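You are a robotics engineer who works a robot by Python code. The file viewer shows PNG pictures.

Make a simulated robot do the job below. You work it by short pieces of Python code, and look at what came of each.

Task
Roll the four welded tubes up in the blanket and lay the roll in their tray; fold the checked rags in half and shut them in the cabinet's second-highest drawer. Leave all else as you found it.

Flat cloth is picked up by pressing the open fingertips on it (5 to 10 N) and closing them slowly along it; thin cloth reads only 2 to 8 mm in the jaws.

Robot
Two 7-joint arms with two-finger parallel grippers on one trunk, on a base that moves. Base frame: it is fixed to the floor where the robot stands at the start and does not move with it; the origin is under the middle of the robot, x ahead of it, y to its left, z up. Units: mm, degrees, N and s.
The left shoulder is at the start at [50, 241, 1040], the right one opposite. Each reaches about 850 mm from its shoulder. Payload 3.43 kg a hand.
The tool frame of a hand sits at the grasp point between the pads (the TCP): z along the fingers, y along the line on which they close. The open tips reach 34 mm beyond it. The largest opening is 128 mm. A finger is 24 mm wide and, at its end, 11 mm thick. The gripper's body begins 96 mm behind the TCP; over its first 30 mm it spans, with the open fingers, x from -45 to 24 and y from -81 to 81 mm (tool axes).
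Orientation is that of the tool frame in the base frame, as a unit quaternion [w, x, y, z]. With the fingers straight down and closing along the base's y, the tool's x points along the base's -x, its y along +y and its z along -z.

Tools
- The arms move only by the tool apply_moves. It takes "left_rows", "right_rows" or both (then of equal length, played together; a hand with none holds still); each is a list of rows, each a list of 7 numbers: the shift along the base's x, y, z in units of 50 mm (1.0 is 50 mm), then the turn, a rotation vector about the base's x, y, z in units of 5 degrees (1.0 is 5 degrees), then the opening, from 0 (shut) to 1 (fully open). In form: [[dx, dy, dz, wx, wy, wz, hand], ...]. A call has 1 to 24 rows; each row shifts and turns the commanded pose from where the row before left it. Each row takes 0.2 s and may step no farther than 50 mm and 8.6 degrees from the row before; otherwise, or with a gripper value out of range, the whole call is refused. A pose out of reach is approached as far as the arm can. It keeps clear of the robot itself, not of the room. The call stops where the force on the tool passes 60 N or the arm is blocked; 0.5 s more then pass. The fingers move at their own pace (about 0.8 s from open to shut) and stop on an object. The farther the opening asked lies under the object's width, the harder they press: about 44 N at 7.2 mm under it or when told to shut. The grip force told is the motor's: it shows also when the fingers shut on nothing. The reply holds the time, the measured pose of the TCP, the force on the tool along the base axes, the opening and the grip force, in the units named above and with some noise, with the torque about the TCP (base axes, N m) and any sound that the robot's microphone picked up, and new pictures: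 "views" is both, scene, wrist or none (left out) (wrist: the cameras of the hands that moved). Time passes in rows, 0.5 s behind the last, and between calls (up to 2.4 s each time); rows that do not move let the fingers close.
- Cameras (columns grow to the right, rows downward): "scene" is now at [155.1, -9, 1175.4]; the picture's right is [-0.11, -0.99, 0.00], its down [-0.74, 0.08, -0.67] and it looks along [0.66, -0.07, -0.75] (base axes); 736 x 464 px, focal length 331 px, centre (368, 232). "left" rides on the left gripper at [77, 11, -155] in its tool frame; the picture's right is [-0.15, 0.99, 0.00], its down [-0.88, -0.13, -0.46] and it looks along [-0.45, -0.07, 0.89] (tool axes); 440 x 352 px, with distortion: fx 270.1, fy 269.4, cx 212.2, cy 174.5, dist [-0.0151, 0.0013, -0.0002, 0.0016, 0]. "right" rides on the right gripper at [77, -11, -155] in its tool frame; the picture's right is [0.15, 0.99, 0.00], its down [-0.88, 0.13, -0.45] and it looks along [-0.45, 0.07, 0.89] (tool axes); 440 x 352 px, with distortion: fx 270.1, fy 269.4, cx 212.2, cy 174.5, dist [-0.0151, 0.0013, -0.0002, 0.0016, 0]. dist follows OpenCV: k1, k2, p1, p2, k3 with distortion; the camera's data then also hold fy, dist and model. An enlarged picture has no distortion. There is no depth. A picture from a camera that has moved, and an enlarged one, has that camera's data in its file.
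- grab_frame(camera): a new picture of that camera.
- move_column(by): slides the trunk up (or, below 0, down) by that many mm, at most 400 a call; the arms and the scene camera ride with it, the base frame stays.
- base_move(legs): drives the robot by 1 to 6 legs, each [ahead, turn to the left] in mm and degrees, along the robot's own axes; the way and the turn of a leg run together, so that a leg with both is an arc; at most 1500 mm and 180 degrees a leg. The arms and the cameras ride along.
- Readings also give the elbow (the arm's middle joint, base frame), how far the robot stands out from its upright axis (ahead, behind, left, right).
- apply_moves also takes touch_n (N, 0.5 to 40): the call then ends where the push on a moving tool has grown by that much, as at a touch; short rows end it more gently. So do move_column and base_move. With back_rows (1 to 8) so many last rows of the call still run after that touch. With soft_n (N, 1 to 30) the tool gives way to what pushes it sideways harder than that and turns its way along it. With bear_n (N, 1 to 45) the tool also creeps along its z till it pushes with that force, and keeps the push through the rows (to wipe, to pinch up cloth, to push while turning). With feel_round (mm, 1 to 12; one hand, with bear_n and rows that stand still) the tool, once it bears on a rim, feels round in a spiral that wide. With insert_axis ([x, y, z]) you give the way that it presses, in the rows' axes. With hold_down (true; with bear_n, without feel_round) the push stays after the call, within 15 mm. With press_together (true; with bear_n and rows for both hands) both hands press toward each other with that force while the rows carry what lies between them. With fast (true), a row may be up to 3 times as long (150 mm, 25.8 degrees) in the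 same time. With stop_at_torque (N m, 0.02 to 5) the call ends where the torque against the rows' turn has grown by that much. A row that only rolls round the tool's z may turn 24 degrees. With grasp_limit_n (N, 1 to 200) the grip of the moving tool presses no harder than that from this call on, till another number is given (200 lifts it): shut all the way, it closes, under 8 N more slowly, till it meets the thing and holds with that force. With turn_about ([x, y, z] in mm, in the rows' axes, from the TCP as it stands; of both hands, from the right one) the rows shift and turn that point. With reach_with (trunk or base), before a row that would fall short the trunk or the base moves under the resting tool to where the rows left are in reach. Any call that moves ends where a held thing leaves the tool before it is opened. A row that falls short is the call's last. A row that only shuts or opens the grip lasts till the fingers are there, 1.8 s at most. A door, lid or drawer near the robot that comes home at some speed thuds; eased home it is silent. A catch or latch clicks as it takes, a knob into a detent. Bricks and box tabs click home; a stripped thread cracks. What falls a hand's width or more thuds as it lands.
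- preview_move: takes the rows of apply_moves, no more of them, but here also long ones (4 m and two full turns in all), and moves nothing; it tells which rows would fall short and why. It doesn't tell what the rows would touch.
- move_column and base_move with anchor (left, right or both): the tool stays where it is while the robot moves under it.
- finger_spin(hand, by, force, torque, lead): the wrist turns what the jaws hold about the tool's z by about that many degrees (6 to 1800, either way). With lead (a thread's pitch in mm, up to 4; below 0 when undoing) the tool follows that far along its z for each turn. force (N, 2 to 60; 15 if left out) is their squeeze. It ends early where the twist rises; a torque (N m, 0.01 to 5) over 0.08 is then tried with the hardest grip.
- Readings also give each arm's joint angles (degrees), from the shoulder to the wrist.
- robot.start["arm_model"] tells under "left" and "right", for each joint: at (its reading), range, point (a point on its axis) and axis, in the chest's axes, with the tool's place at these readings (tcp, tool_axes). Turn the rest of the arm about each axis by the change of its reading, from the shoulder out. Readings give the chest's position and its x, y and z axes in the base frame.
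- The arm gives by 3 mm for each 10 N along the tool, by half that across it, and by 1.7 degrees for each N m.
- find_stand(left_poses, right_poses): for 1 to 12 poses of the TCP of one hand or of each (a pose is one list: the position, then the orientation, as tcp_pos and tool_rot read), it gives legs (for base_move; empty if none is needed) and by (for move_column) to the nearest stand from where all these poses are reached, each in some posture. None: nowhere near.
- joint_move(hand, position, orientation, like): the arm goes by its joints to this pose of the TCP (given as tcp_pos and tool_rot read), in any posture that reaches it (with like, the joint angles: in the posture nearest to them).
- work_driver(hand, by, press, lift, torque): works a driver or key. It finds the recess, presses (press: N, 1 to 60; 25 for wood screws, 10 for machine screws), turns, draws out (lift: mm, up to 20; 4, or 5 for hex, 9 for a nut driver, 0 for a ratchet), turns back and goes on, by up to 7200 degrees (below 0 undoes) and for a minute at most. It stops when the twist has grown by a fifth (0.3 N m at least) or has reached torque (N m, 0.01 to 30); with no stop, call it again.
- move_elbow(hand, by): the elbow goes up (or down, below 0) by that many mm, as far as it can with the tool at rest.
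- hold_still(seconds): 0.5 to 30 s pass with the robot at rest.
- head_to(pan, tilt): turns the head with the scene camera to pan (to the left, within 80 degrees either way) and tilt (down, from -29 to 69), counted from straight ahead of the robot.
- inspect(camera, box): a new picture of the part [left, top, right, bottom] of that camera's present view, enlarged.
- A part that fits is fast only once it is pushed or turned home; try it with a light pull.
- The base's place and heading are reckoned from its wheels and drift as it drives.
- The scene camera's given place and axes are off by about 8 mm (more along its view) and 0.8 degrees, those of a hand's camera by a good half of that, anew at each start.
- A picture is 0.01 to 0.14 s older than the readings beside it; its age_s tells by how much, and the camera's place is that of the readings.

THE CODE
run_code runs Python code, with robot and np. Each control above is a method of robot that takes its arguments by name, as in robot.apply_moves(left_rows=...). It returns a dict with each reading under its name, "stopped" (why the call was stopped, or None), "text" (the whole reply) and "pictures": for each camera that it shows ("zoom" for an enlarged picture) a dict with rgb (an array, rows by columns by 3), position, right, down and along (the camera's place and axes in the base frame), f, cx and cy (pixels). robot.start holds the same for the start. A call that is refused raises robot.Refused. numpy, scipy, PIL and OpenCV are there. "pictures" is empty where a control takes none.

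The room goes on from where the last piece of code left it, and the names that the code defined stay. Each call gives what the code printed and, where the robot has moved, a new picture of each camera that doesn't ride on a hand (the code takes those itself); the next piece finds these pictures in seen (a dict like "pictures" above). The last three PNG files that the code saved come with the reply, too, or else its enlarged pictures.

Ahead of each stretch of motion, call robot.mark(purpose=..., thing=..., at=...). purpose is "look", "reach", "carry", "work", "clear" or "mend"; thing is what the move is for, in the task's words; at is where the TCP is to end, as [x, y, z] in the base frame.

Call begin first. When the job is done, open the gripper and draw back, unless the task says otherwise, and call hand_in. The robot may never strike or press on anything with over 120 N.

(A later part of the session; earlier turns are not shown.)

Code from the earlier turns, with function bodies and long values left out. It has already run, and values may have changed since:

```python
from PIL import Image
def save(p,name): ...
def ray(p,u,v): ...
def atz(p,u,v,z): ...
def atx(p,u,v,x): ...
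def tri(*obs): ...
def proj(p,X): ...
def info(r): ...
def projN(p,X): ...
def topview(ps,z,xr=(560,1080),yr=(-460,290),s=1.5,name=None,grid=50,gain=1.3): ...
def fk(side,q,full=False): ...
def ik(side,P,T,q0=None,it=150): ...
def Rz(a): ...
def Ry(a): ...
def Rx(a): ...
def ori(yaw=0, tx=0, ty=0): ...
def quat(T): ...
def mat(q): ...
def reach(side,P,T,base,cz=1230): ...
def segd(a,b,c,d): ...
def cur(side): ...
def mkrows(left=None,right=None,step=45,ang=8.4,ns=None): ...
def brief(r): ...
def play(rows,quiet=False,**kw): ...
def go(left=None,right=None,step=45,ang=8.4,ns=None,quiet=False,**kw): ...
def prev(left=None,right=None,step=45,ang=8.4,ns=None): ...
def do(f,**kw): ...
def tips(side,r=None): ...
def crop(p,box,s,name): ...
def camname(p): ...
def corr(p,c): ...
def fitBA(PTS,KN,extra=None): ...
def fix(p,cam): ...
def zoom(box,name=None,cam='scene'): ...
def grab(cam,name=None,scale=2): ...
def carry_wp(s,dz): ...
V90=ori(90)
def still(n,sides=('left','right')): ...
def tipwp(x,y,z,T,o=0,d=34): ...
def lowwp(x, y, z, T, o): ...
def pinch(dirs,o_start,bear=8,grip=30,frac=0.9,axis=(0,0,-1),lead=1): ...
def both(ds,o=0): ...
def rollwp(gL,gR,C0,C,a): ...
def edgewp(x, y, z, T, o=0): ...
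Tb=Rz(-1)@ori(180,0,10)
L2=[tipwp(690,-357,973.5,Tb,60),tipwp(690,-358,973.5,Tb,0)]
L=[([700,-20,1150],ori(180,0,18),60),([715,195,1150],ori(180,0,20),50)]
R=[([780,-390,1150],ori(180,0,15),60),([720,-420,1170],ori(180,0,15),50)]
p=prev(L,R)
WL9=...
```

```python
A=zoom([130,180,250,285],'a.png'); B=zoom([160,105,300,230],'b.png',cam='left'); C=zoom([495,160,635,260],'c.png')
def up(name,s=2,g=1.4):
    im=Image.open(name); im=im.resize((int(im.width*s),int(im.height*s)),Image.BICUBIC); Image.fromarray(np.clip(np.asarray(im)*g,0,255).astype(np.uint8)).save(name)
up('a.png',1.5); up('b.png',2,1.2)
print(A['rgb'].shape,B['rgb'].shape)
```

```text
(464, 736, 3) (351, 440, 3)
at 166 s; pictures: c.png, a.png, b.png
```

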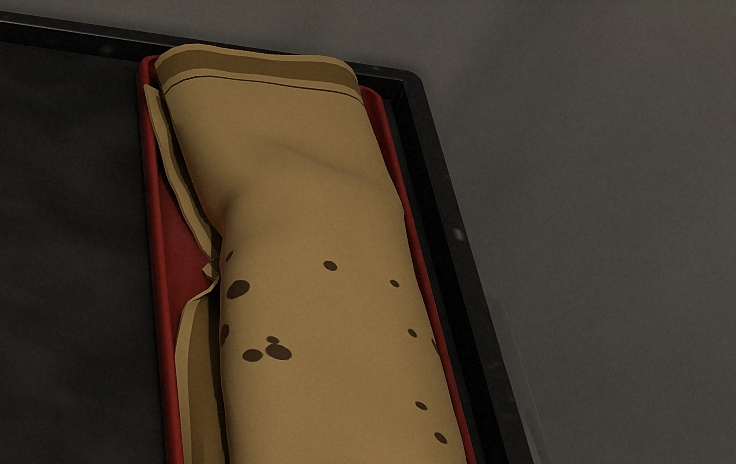

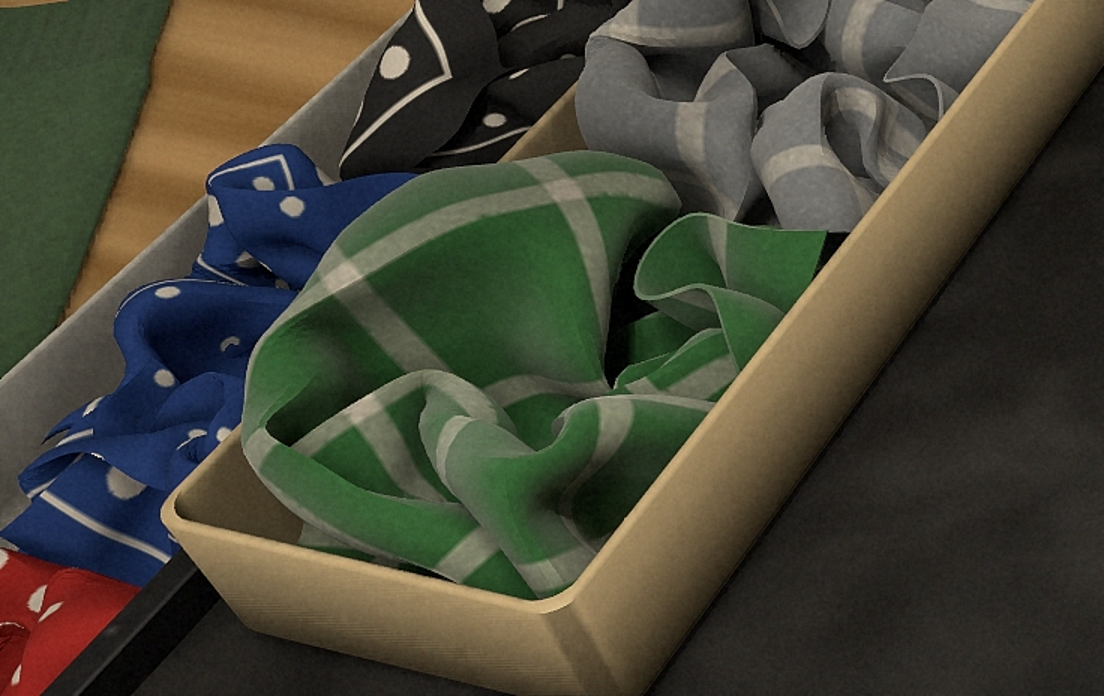

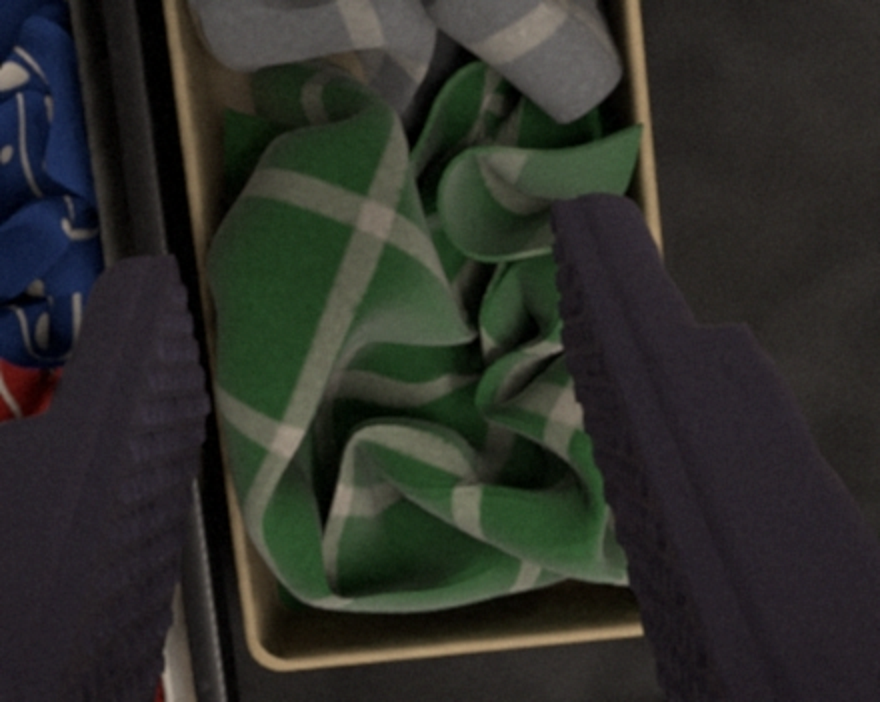

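```python
def T2(a,b,sa=1.5,sb=2): 
    X,e=tri((A,a[0]/sa,a[1]/sa),(B,b[0]/sb,b[1]/sb)); return X.round(1),e
print('corner',T2((826,231),(641,125)))
print('stripe top',T2((717,217),(503,149)))
print('curl',T2((636,280),(438,200)))
print('bin corner NL',T2((168,515),(262,662)))
print('cross',T2((562,190),(376,218)),T2((343,278),(286,440)))
print('wall',atz(B,643/2,100/2,1008),atz(B,655/2,100/2,1008),atz(A,700/1.5,410/1.5,1008))
print('grey near',T2((850,228),(570,122)))
for z in (990,1000,1010): print(z,atz(B,622/2,192/2,z),proj(A,atz(B,622/2,192/2,z))*1.5)
```

```text
corner (array([ 748.1,  138.5, 1005.4]), [0.7, 0.7])
stripe top (array([ 747.5,  167.1, 1004. ]), [0.9, 0.9])
curl (array([736.8, 183.6, 991.1]), [1.8, 1.8])
bin corner NL (array([642.8, 234.7, 998.7]), [1.2, 1.2])
cross (array([ 736.9,  195.4, 1016.1]), [0.5, 0.5]) (array([ 695.3,  219.6, 1021.9]), [0.9, 0.9])
wall [ 752.452  138.353 1008.   ] [ 752.094  135.937 1008.   ] [ 689.556  133.949 1008.   ]
grey near (array([755.9, 147.1, 993.5]), [7.2, 7.2])
990 [734.121 142.429 990.   ] [796.445 317.315]
1000 [ 734.314  143.764 1000.   ] [778.667 285.568]
1010 [ 734.508  145.1   1010.   ] [760.398 252.947]
at 166 s; pictures: none, as the robot has not moved
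```

```python
robot.mark(purpose="reach",thing="checked rags",at=[741,153,1025])
L=[([735,165,1100],ori(130,0,8),34),tipwp(741,153,1022,V90,26)]
p=prev(L+[tipwp(741,153,991,V90,26)])
if 'every row is in reach' in p['text']:
    r=go(L)
    WL9=grab('left','a.png'); B=zoom([160,105,300,230],'b.png',cam='left'); up('b.png',2,1.3)
```

```text
13 rows: every row is in reach
t=169.2 stop=None
 L P=[741.5, 152.5, 1056.1] z=[-0.  0. -1.] x=[-0. -1. -0.] F=[-2.0, 2.0, 1.4] open=25.8 grip=0.1 q=[103, 52, -97, 91, -82, 92, -54]
 R P=[720.0, -420.0, 1171.0] z=[ 0.26  0.   -0.97] x=[ 0.97 -0.    0.26] F=[-0.6, 0.3, -0.2] open=49.3 grip=0.1 q=[112, 58, -84, 112, -82, 99, 57]
 base [259.2, -174.3, 3.1] chest z 1231
 >> left joints allow a turn about the tool's z of: [110.0, -230.0]
 >> stops so far: 1
at 169 s; pictures: scene, a.png, b.png
```

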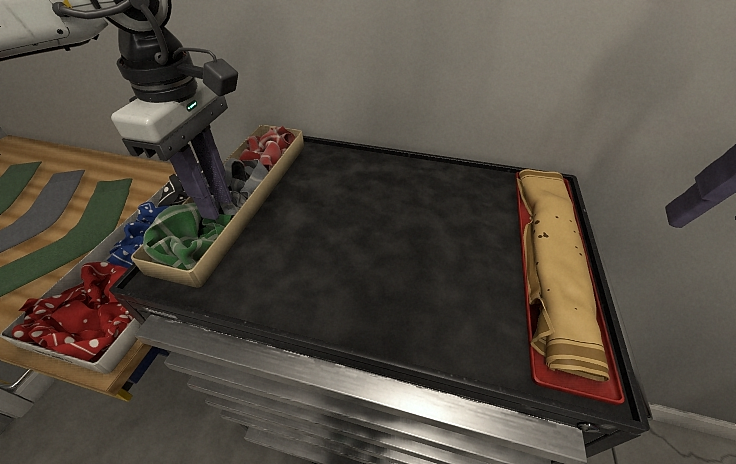

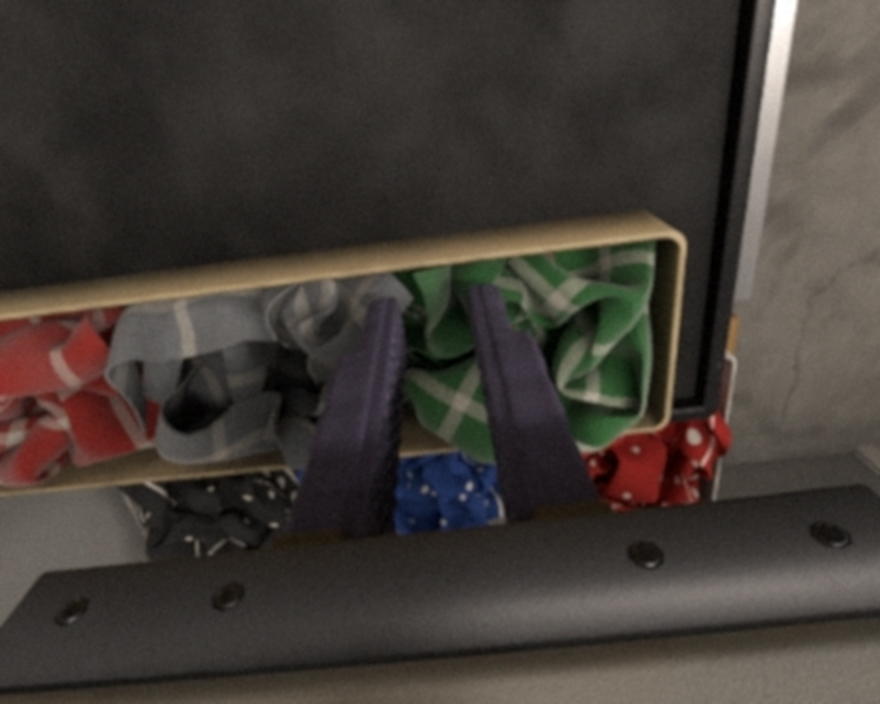

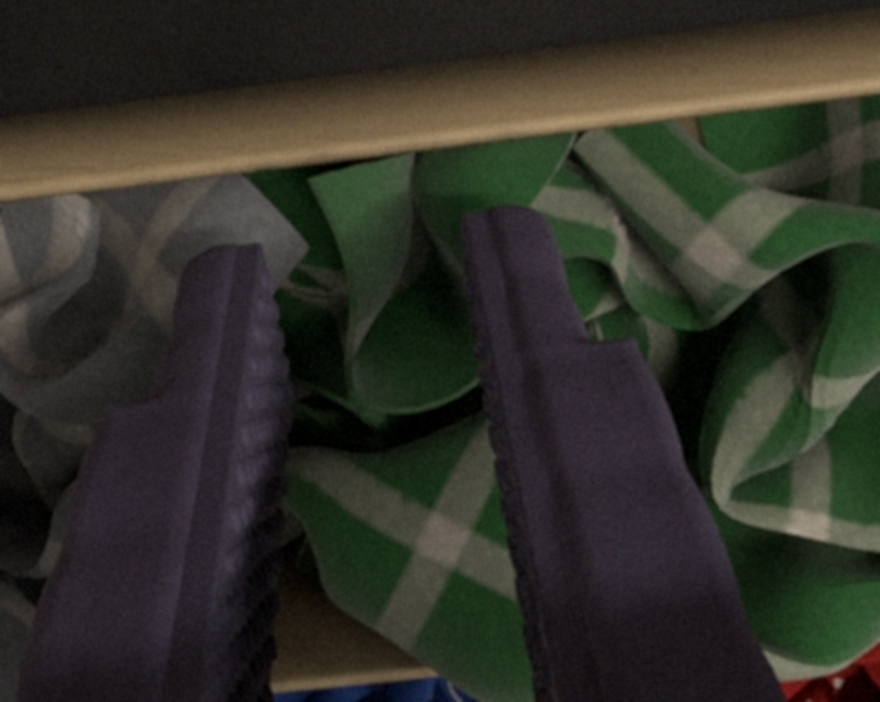

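```python
print(atz(B,310/2,178/2,1005),[atz(B,308/2,245/2,z) for z in (995,985,975)],atz(B,300/2,165/2,1000))
r=go([tipwp(739.5,153,991.5,V90,26)],step=12)
robot.mark(purpose="reach",thing="checked rags",at=[746,153,1025])
r=go([tipwp(745,153,991.5,V90,13),tipwp(746,153,991.5,V90,0)],ns=[2,1],grasp_limit_n=25,quiet=True)
r=play(still(2,['left']))
B=zoom([160,105,300,230],'b.png',cam='left'); up('b.png',2,1.3)
```

```text
[ 749.572  139.153 1005.   ] [array([752.353, 153.264, 995.   ]), array([753.167, 157.22 , 985.   ]), array([753.981, 161.176, 975.   ])] [ 751.055  138.684 1000.   ]
t=170.2 stop=None
 L P=[739.4, 153.1, 1025.4] z=[ 0.  0. -1.] x=[-0. -1. -0.] F=[-0.3, 1.8, 1.5] open=25.8 grip=0.0 q=[102, 52, -101, 92, -82, 88, -54]
 R P=[720.2, -419.9, 1171.1] z=[ 0.26  0.   -0.97] x=[ 0.97 -0.    0.26] F=[-1.3, 0.9, -0.1] open=49.3 grip=0.1 q=[112, 58, -84, 112, -82, 100, 57]
 base [259.2, -174.3, 3.1] chest z 1230
 >> left joints allow a turn about the tool's z of: [110.0, -230.0]
 >> stops so far: 1
t=172.1 stop=None
 L P=[745.9, 153.4, 1025.6] z=[ 0.   -0.01 -1.  ] x=[ 0.01 -1.    0.01] F=[-2.3, 2.5, 0.6] open=2.4 grip=27.7 q=[101, 52, -100, 90, -82, 88, -54]
 R P=[720.0, -419.9, 1171.0] z=[ 0.26  0.   -0.97] x=[ 0.97 -0.    0.26] F=[-1.3, 0.8, 0.2] open=49.3 grip=0.1 q=[112, 58, -84, 112, -82, 100, 57]
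 base [259.2, -174.3, 3.1] chest z 1230
 >> left joints allow a turn about the tool's z of: [110.0, -230.0]
 >> stops so far: 1
at 172 s; pictures: scene, b.png
```

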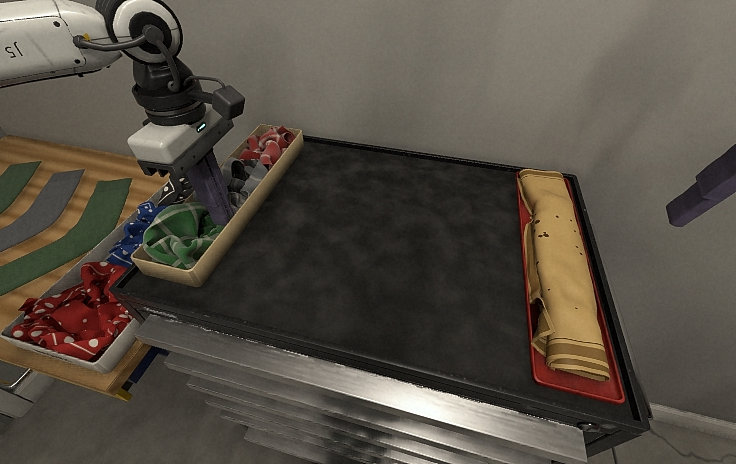

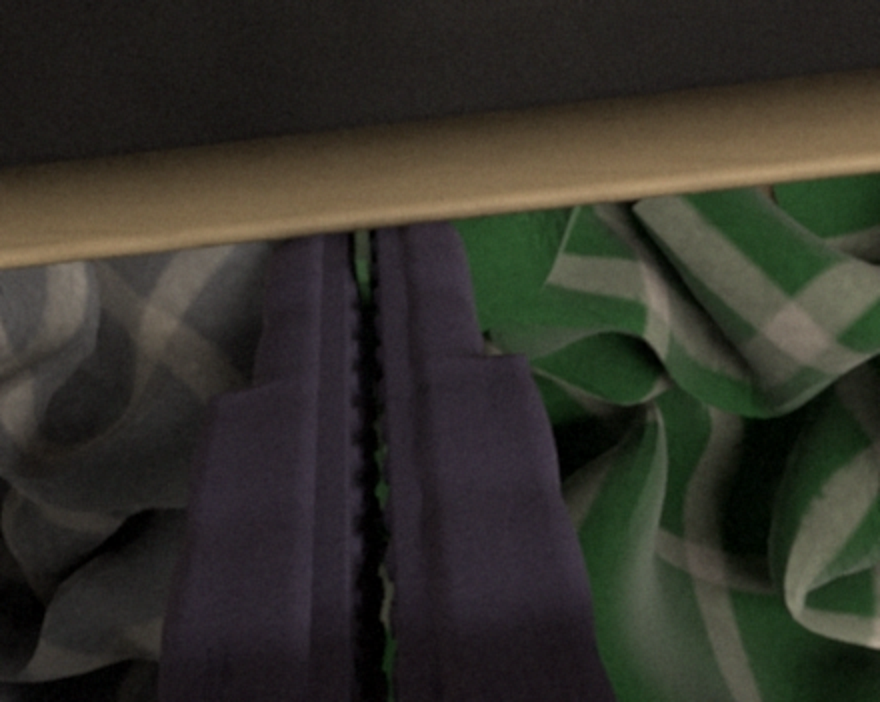

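```python
robot.mark(purpose="carry",thing="checked rags",at=[720,170,1200])
r=go([tipwp(744,156,1030,V90,0),tipwp(725,170,1150,ori(90,-12),0)],step=[20,35])
A=zoom([110,60,290,290],'a.png')
```

```text
t=173.9 stop=None
 L P=[724.3, 177.4, 1183.5] z=[ 0.   -0.21 -0.98] x=[-0.   -0.98  0.21] F=[-1.5, 1.4, -3.2] open=2.4 grip=27.3 q=[113, 55, -91, 81, -67, 104, -62]
 R P=[720.1, -420.1, 1170.8] z=[ 0.26  0.   -0.97] x=[ 0.97 -0.    0.26] F=[-1.1, 0.2, 0.0] open=49.3 grip=0.1 q=[112, 58, -84, 112, -82, 99, 57]
 base [259.2, -174.3, 3.1] chest z 1231
 >> left joints allow a turn about the tool's z of: [110.0, -240.0]
 >> stops so far: 1
at 174 s; pictures: scene, a.png
```

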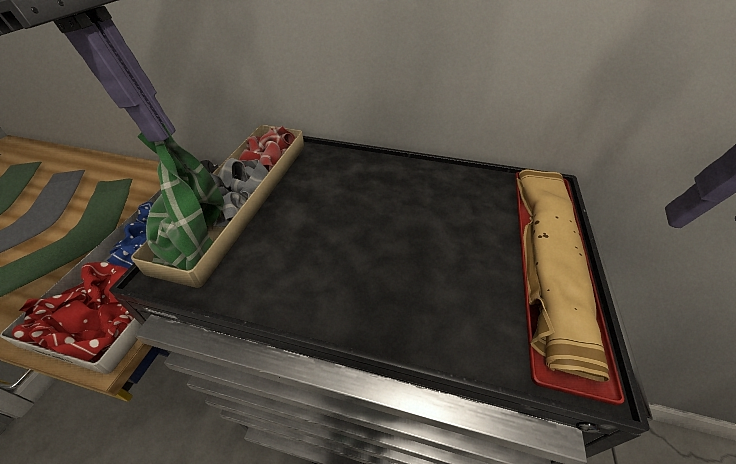

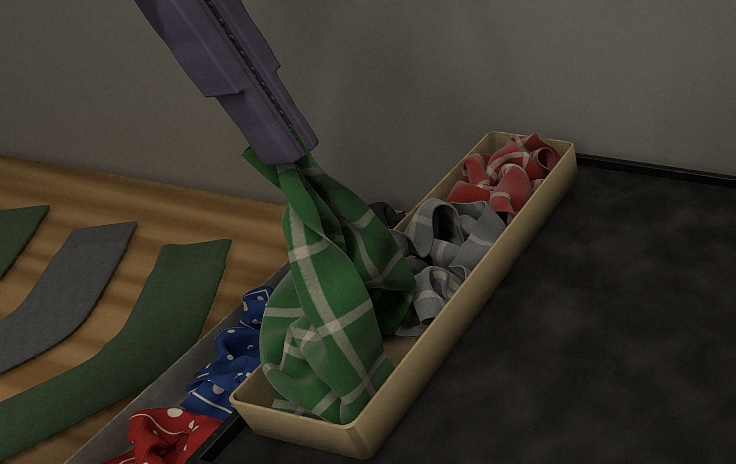

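```python
L=[tipwp(720,165,1290,ori(90,-40),0),tipwp(740,-90,1340,ori(90,-60),0)]
p=prev(L)
if 'every row is in reach' in p['text']:
    robot.mark(purpose="carry",thing="checked rags",at=[float(x) for x in L[-1][0]])
    r=go(L,step=35)
    r=do(robot.head_to,pan=8,tilt=30)
    WR9=grab('right','b.png')
```

```text
10 rows: every row is in reach
t=177.2 stop=None
 L P=[740.0, -59.8, 1356.5] z=[-0.   -0.87 -0.5 ] x=[-0.   -0.5   0.87] F=[-1.6, 0.0, 0.9] open=2.4 grip=27.5 q=[115, 42, -84, 74, -28, 78, -50]
 R P=[720.0, -419.5, 1171.1] z=[ 0.26  0.   -0.97] x=[ 0.97 -0.    0.26] F=[-0.1, -0.6, -1.2] open=49.3 grip=0.1 q=[112, 58, -84, 112, -82, 99, 57]
 base [259.2, -174.3, 3.1] chest z 1231
 >> left joints allow a turn about the tool's z of: [130.0, -250.0]
 >> stops so far: 1
t=178.6 stop=None
 L P=[740.3, -60.1, 1356.5] z=[-0.   -0.87 -0.5 ] x=[-0.   -0.5   0.87] F=[-2.0, 0.1, 1.1] open=2.4 grip=27.2 q=[115, 42, -84, 74, -28, 78, -50]
 R P=[720.1, -420.0, 1171.0] z=[ 0.26  0.   -0.97] x=[ 0.97 -0.    0.26] F=[-0.2, -0.5, -0.5] open=49.3 grip=0.1 q=[112, 58, -84, 112, -82, 99, 57]
 base [259.2, -174.3, 3.1] chest z 1231
 >> stops so far: 1
at 179 s; pictures: scene, b.png
```

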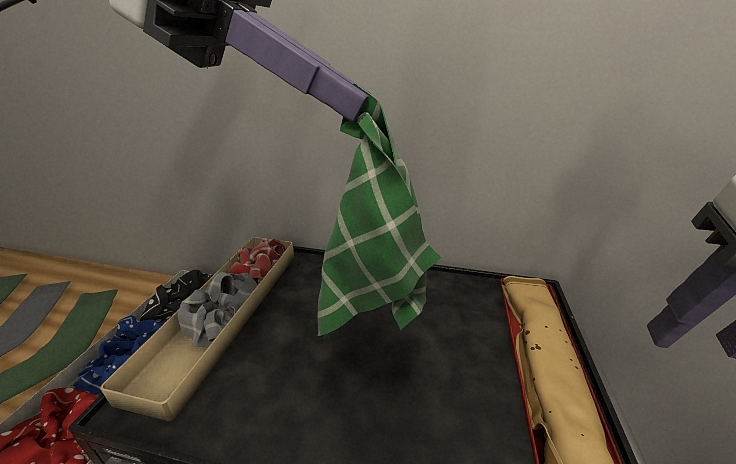

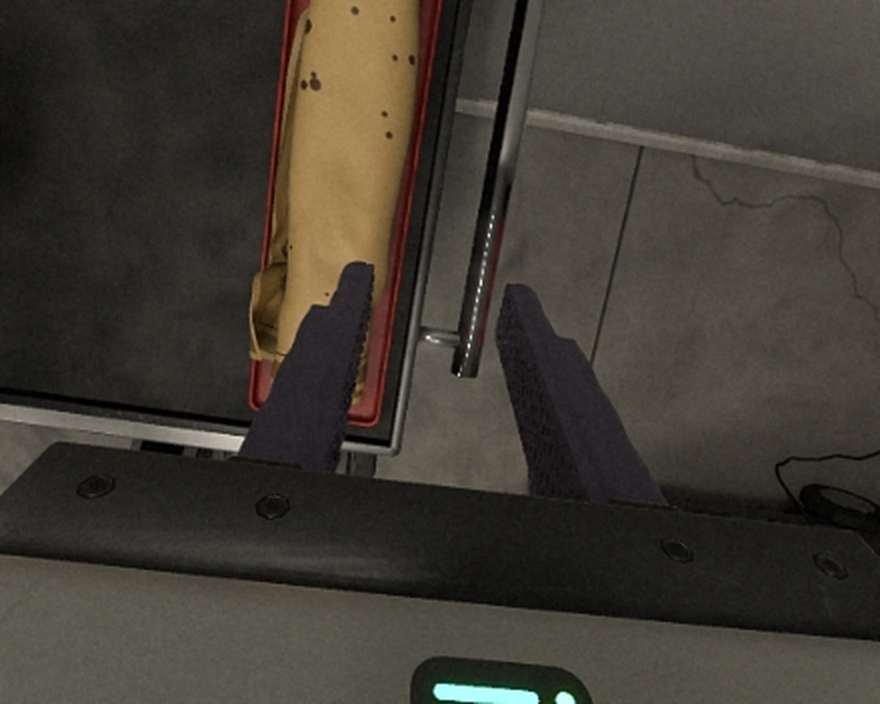

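```python
A=zoom([290,70,470,200],'a.png'); B=zoom([290,190,470,345],'b.png'); up('a.png',1.5); up('b.png',1.5)
S9=grab('scene'); WL9=grab('left','c.png')
for u,v in [(318,336),(440,259),(401,330),(365,115)]: print(atx(S9,u,v,740).round(0))
```

```text
[ 740.  -29. 1048.]
[ 740. -172. 1193.]
[ 740. -138. 1082.]
[ 740.  -92. 1334.]
at 182 s; pictures: a.png, b.png, c.png
```

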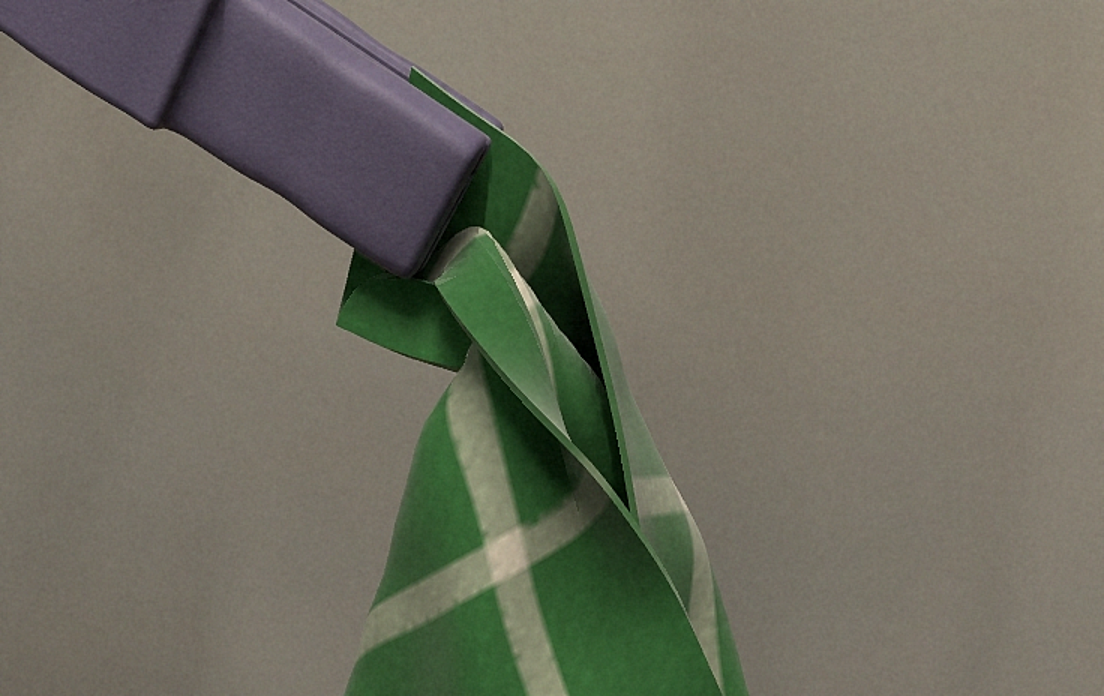

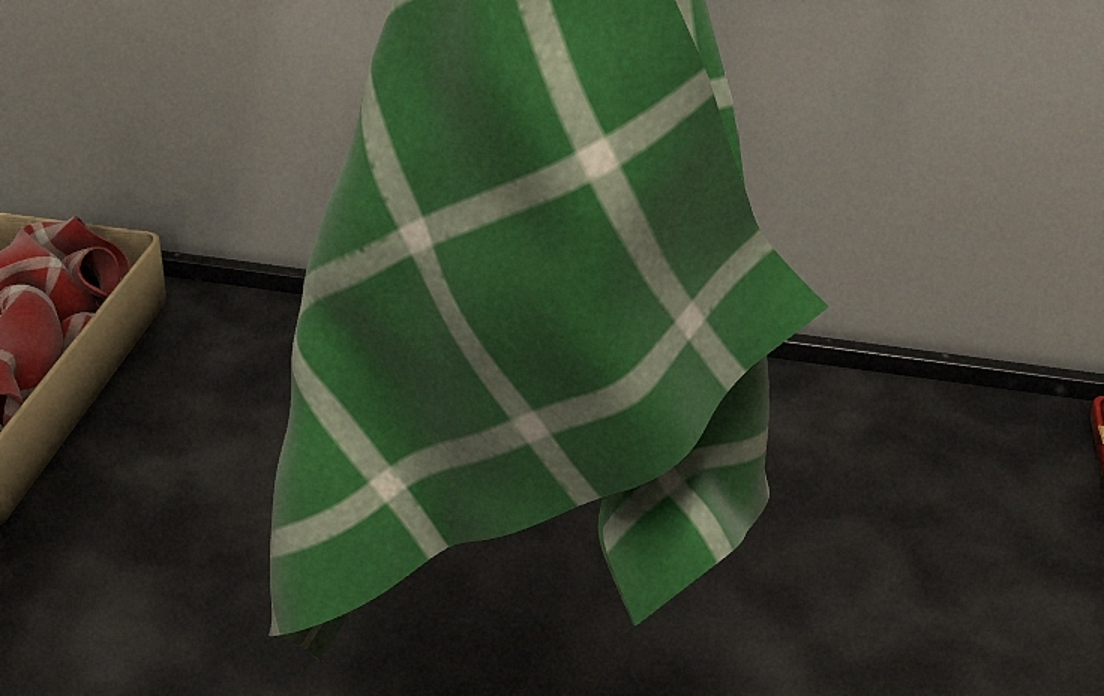

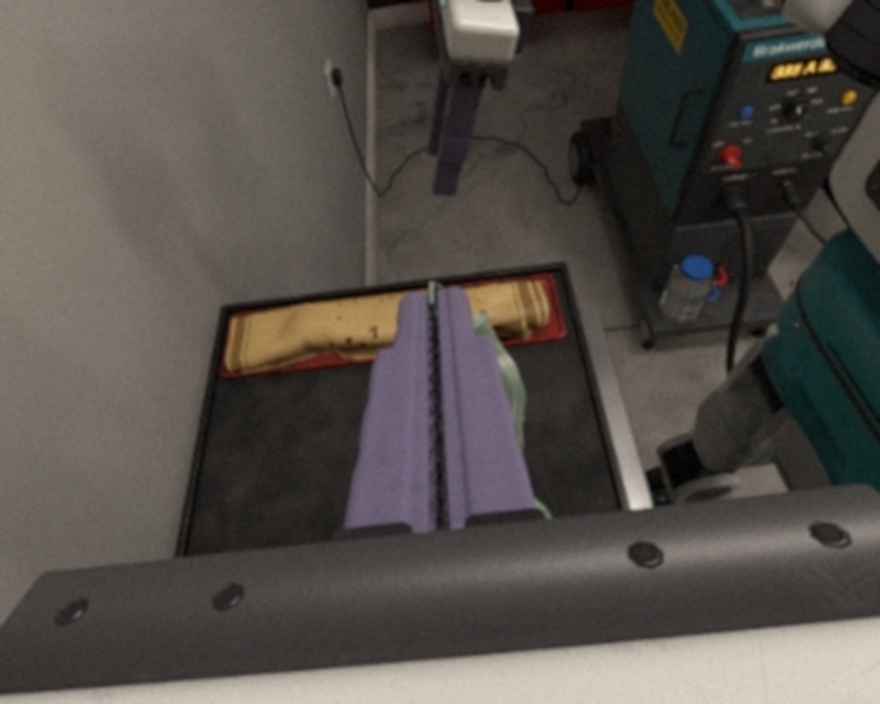

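```python
TRc=ori(270,68,0)
R=[([725,-370,1210],ori(235,35,5),40),tipwp(728,-270,1225,TRc,36)]
p=prev(right=R+[tipwp(728,-160,1195,TRc,36)])
if 'every row is in reach' in p['text']:
    robot.mark(purpose="reach",thing="checked rags",at=[728,-190,1208])
    r=go(right=R)
    WR9=grab('right','b.png'); A=zoom([350,200,470,300],'a.png'); up('a.png',1.5)
```

```text
17 rows: every row is in reach
t=185.1 stop=None
 L P=[740.7, -59.9, 1356.4] z=[-0.   -0.87 -0.5 ] x=[-0.   -0.5   0.87] F=[-2.5, 0.4, 0.9] open=2.4 grip=27.4 q=[115, 42, -84, 74, -28, 78, -50]
 R P=[728.5, -302.3, 1237.9] z=[ 0.01  0.93 -0.37] x=[-0.    0.37  0.93] F=[-4.4, -1.5, 0.2] open=38.2 grip=0.0 q=[84, 64, -64, 99, -36, 65, -54]
 base [259.2, -174.3, 3.1] chest z 1231
 >> right joints allow a turn about the tool's z of: [260.0, -130.0]
 >> stops so far: 1
at 185 s; pictures: scene, b.png, a.png
```

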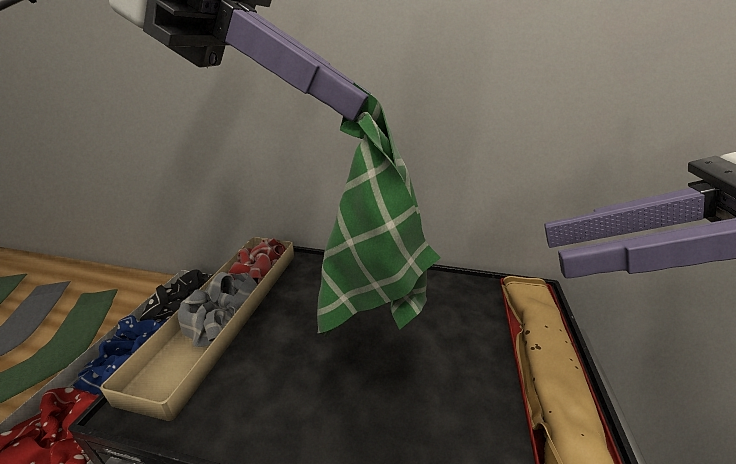

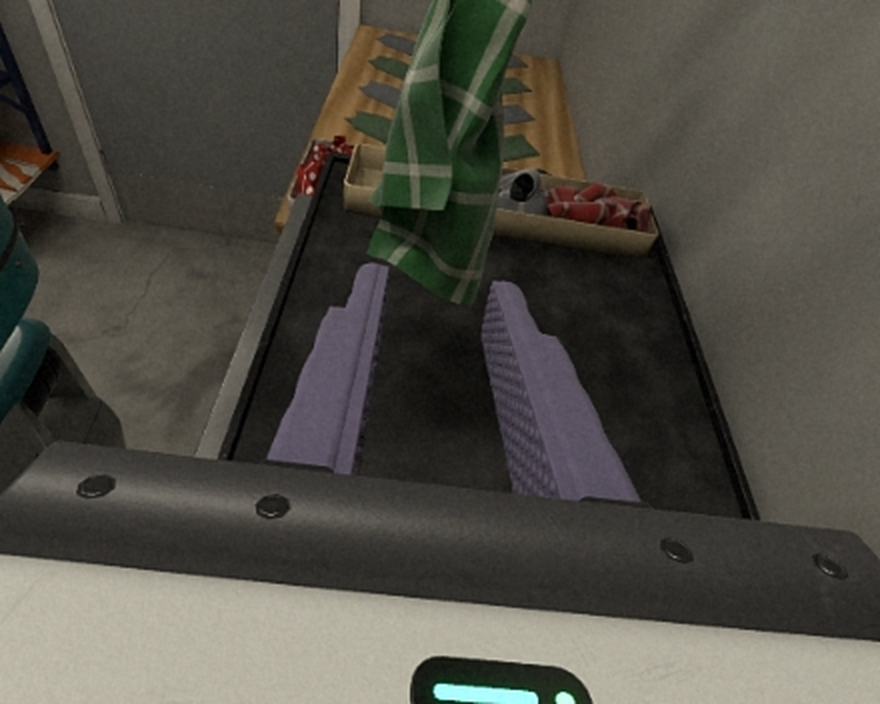

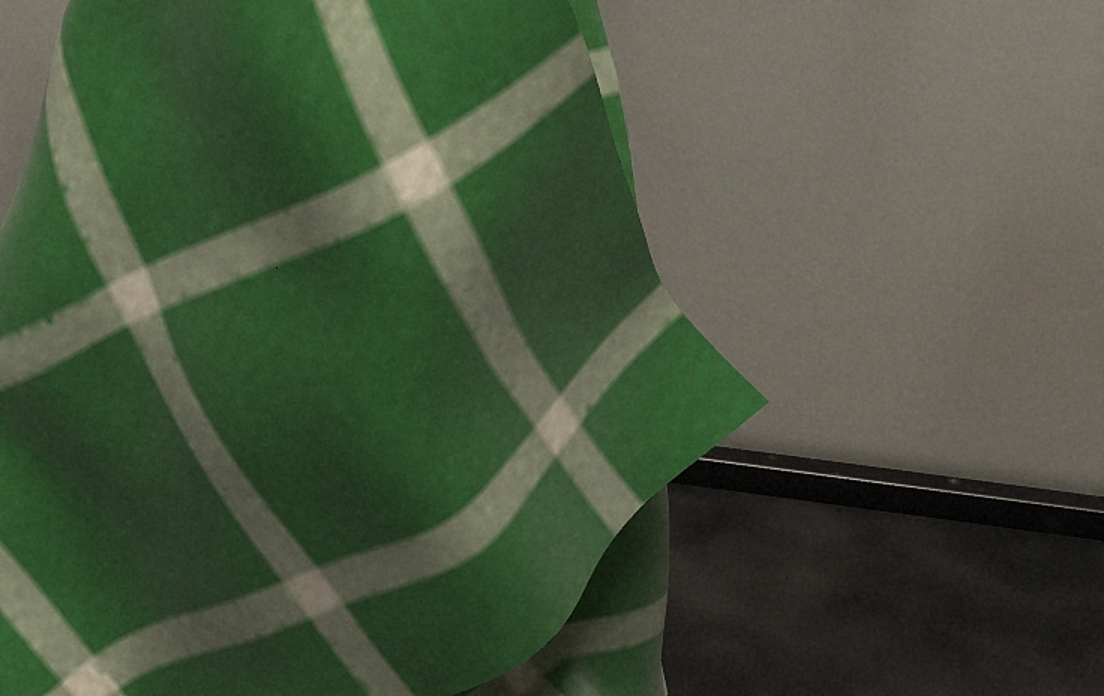

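```python
B=zoom([160,30,290,160],'b.png',cam='right'); up('b.png',2.5)
def T2(a,b,sa=1.5,sb=2,pb=None): 
    X,e=tri((A,a[0]/sa,a[1]/sa),(pb or B,b[0]/sb,b[1]/sb)); return X.round(1),e
for n,a,b in [('C1',(769,401),(444,210)),('e1 stripe',(671,299),(448,172)),('e2 stripe',(629,517),(415,208)),('cross',(558,425),(411,171)),('e1 stripe2',(587,55),(441,73))]:
    print(n,T2(a,b,pb=WR9))
```

```text
C1 (array([ 734.7, -172.7, 1198.1]), [0.6, 0.6])
e1 stripe (array([ 734.4, -157.3, 1212.9]), [1.5, 1.5])
e2 stripe (array([ 719.7, -154.6, 1184.6]), [1.2, 1.2])
cross (array([ 714.8, -143.7, 1202. ]), [1.8, 1.8])
e1 stripe2 (array([ 722.1, -142.4, 1257. ]), [0.9, 0.9])
at 185 s; pictures: b.png
```

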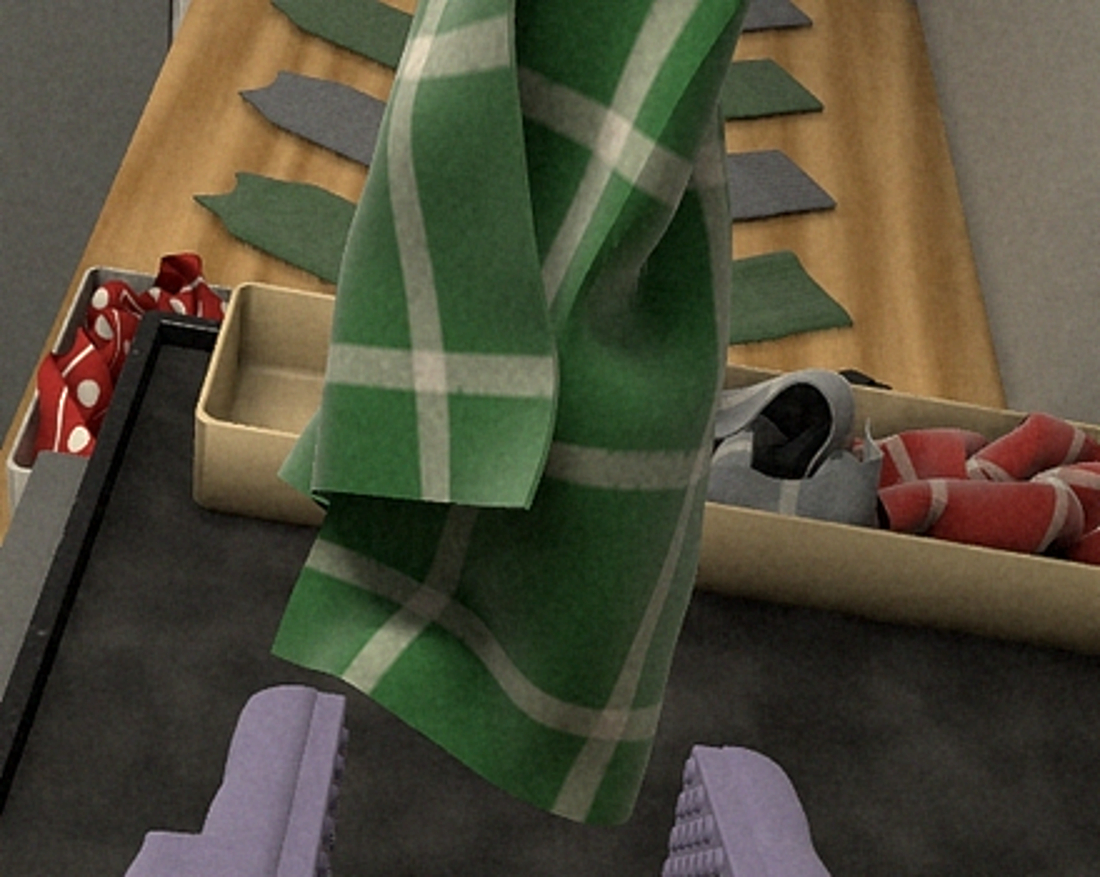

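```python
robot.mark(purpose="reach",thing="checked rags",at=[727,-183,1207])
r=go(right=[tipwp(727,-200,1212,TRc,38),tipwp(727,-151.5,1194,TRc,38)],step=[35,16],quiet=True)
r=go(right=[(None,None,0)],grasp_limit_n=30,quiet=True)
r=play(still(2,['right']))
WR9=grab('right','b.png'); A=zoom([350,200,470,300],'a.png'); up('a.png',1.5)
```

```text
t=189.7 stop=None
 L P=[740.3, -60.1, 1356.5] z=[-0.   -0.87 -0.5 ] x=[-0.   -0.5   0.87] F=[-1.8, 0.5, 0.5] open=2.4 grip=27.4 q=[115, 42, -84, 74, -28, 78, -50]
 R P=[726.5, -182.5, 1206.6] z=[-0.    0.93 -0.37] x=[-0.    0.37  0.93] F=[-2.2, -1.5, -0.1] open=2.4 grip=27.3 q=[85, 50, -71, 104, -46, 49, -45]
 base [259.2, -174.3, 3.1] chest z 1230
 >> right joints allow a turn about the tool's z of: [270.0, -140.0]
 >> stops so far: 1
at 190 s; pictures: scene, b.png, a.png
```

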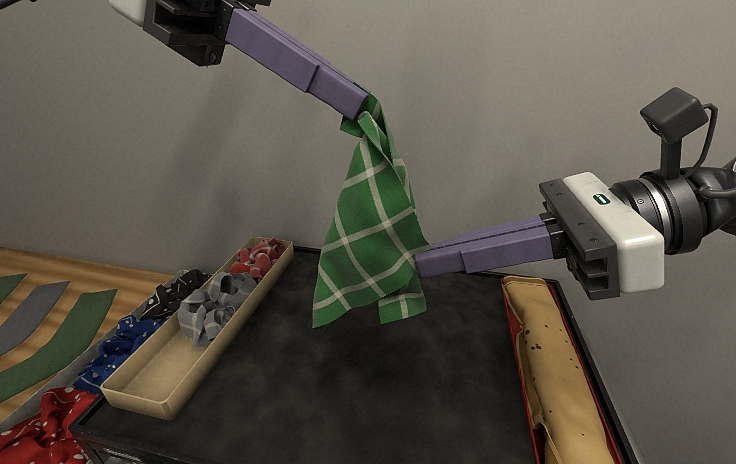

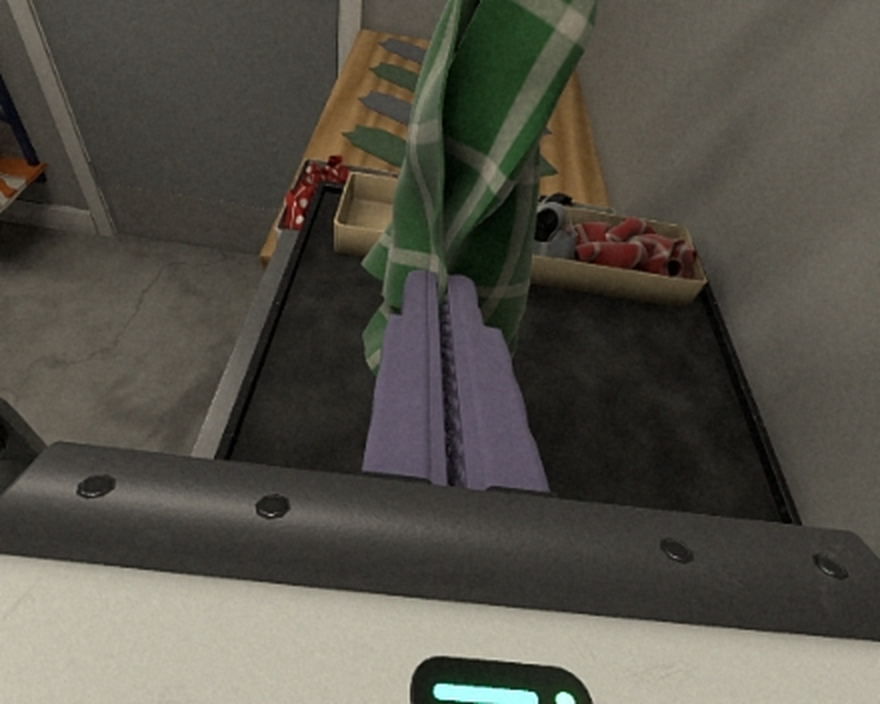

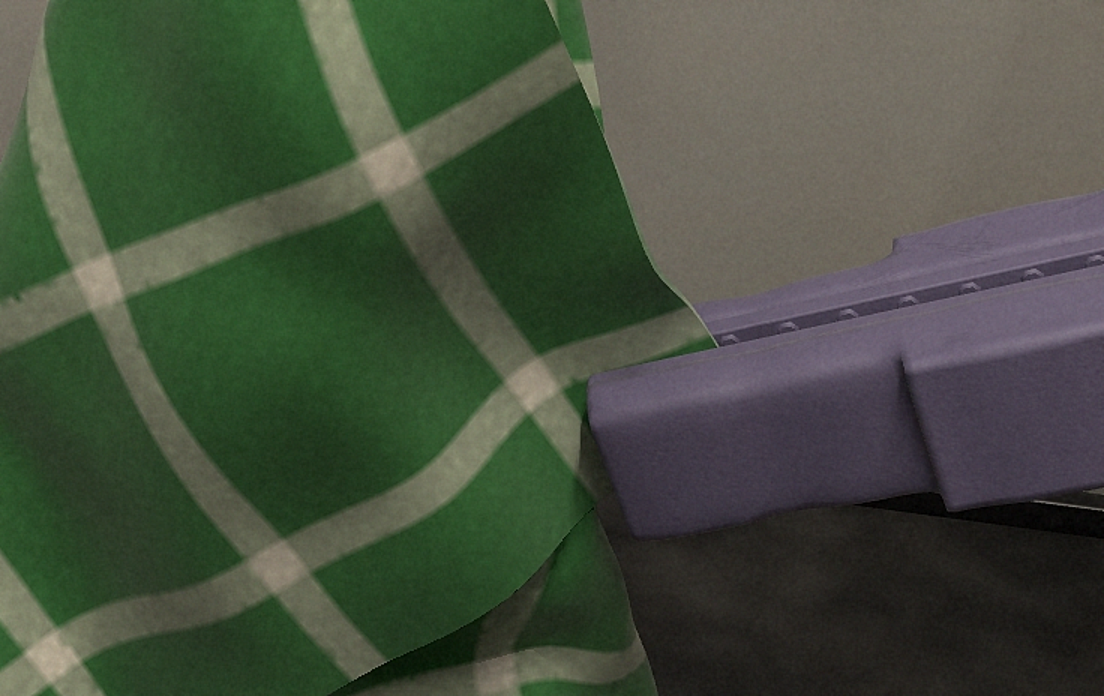

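```python
L=[tipwp(735,-50,1290,ori(90,-50),0),tipwp(730,-25,1255,ori(90,-35),0)]
R=[tipwp(728,-175,1225,ori(270,50),0),tipwp(730,-178,1255,ori(270,30),0)]
p=prev(L,R)
if 'every row is in reach' in p['text']:
    robot.mark(purpose="work",thing="checked rags",at=[float(x) for x in L[-1][0]])
    r=go(L,R,step=30)
    A=zoom([250,150,490,300],'a.png'); up('a.png',1.5)
```

```text
6 rows: every row is in reach
t=191.5 stop=None
 L P=[729.9, -7.0, 1283.1] z=[-0.   -0.57 -0.82] x=[-0.   -0.82  0.57] F=[-1.1, -2.2, 1.4] open=2.4 grip=27.3 q=[121, 42, -92, 77, -42, 90, -49]
 R P=[729.3, -193.8, 1283.7] z=[-0.    0.49 -0.87] x=[-0.    0.87  0.49] F=[-1.5, 4.0, -2.5] open=2.4 grip=27.4 q=[115, 29, -80, 80, -55, 88, -26]
 base [259.2, -174.3, 3.1] chest z 1231
 >> left joints allow a turn about the tool's z of: [130.0, -240.0]
 >> right joints allow a turn about the tool's z of: [230.0, -150.0]
 >> stops so far: 1
at 192 s; pictures: scene, a.png
```

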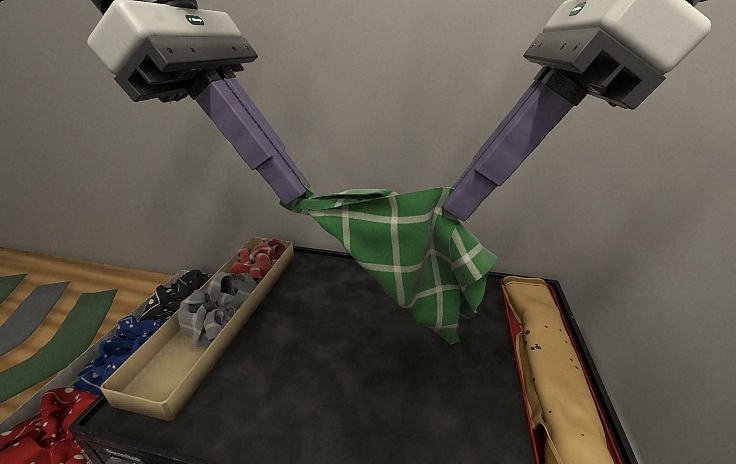

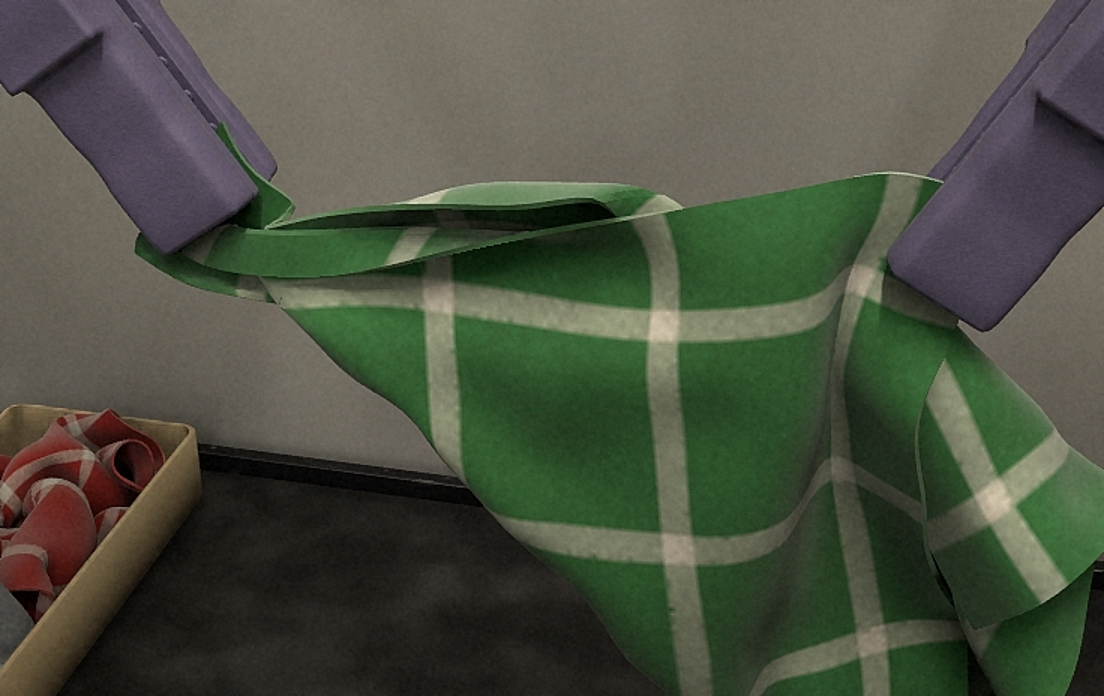

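```python
A=zoom([400,170,540,350],'a.png'); up('a.png',1.5)
WL9=grab('left','b.png'); WR9=grab('right','c.png')
```

```text
at 193 s; pictures: a.png, b.png, c.png
```

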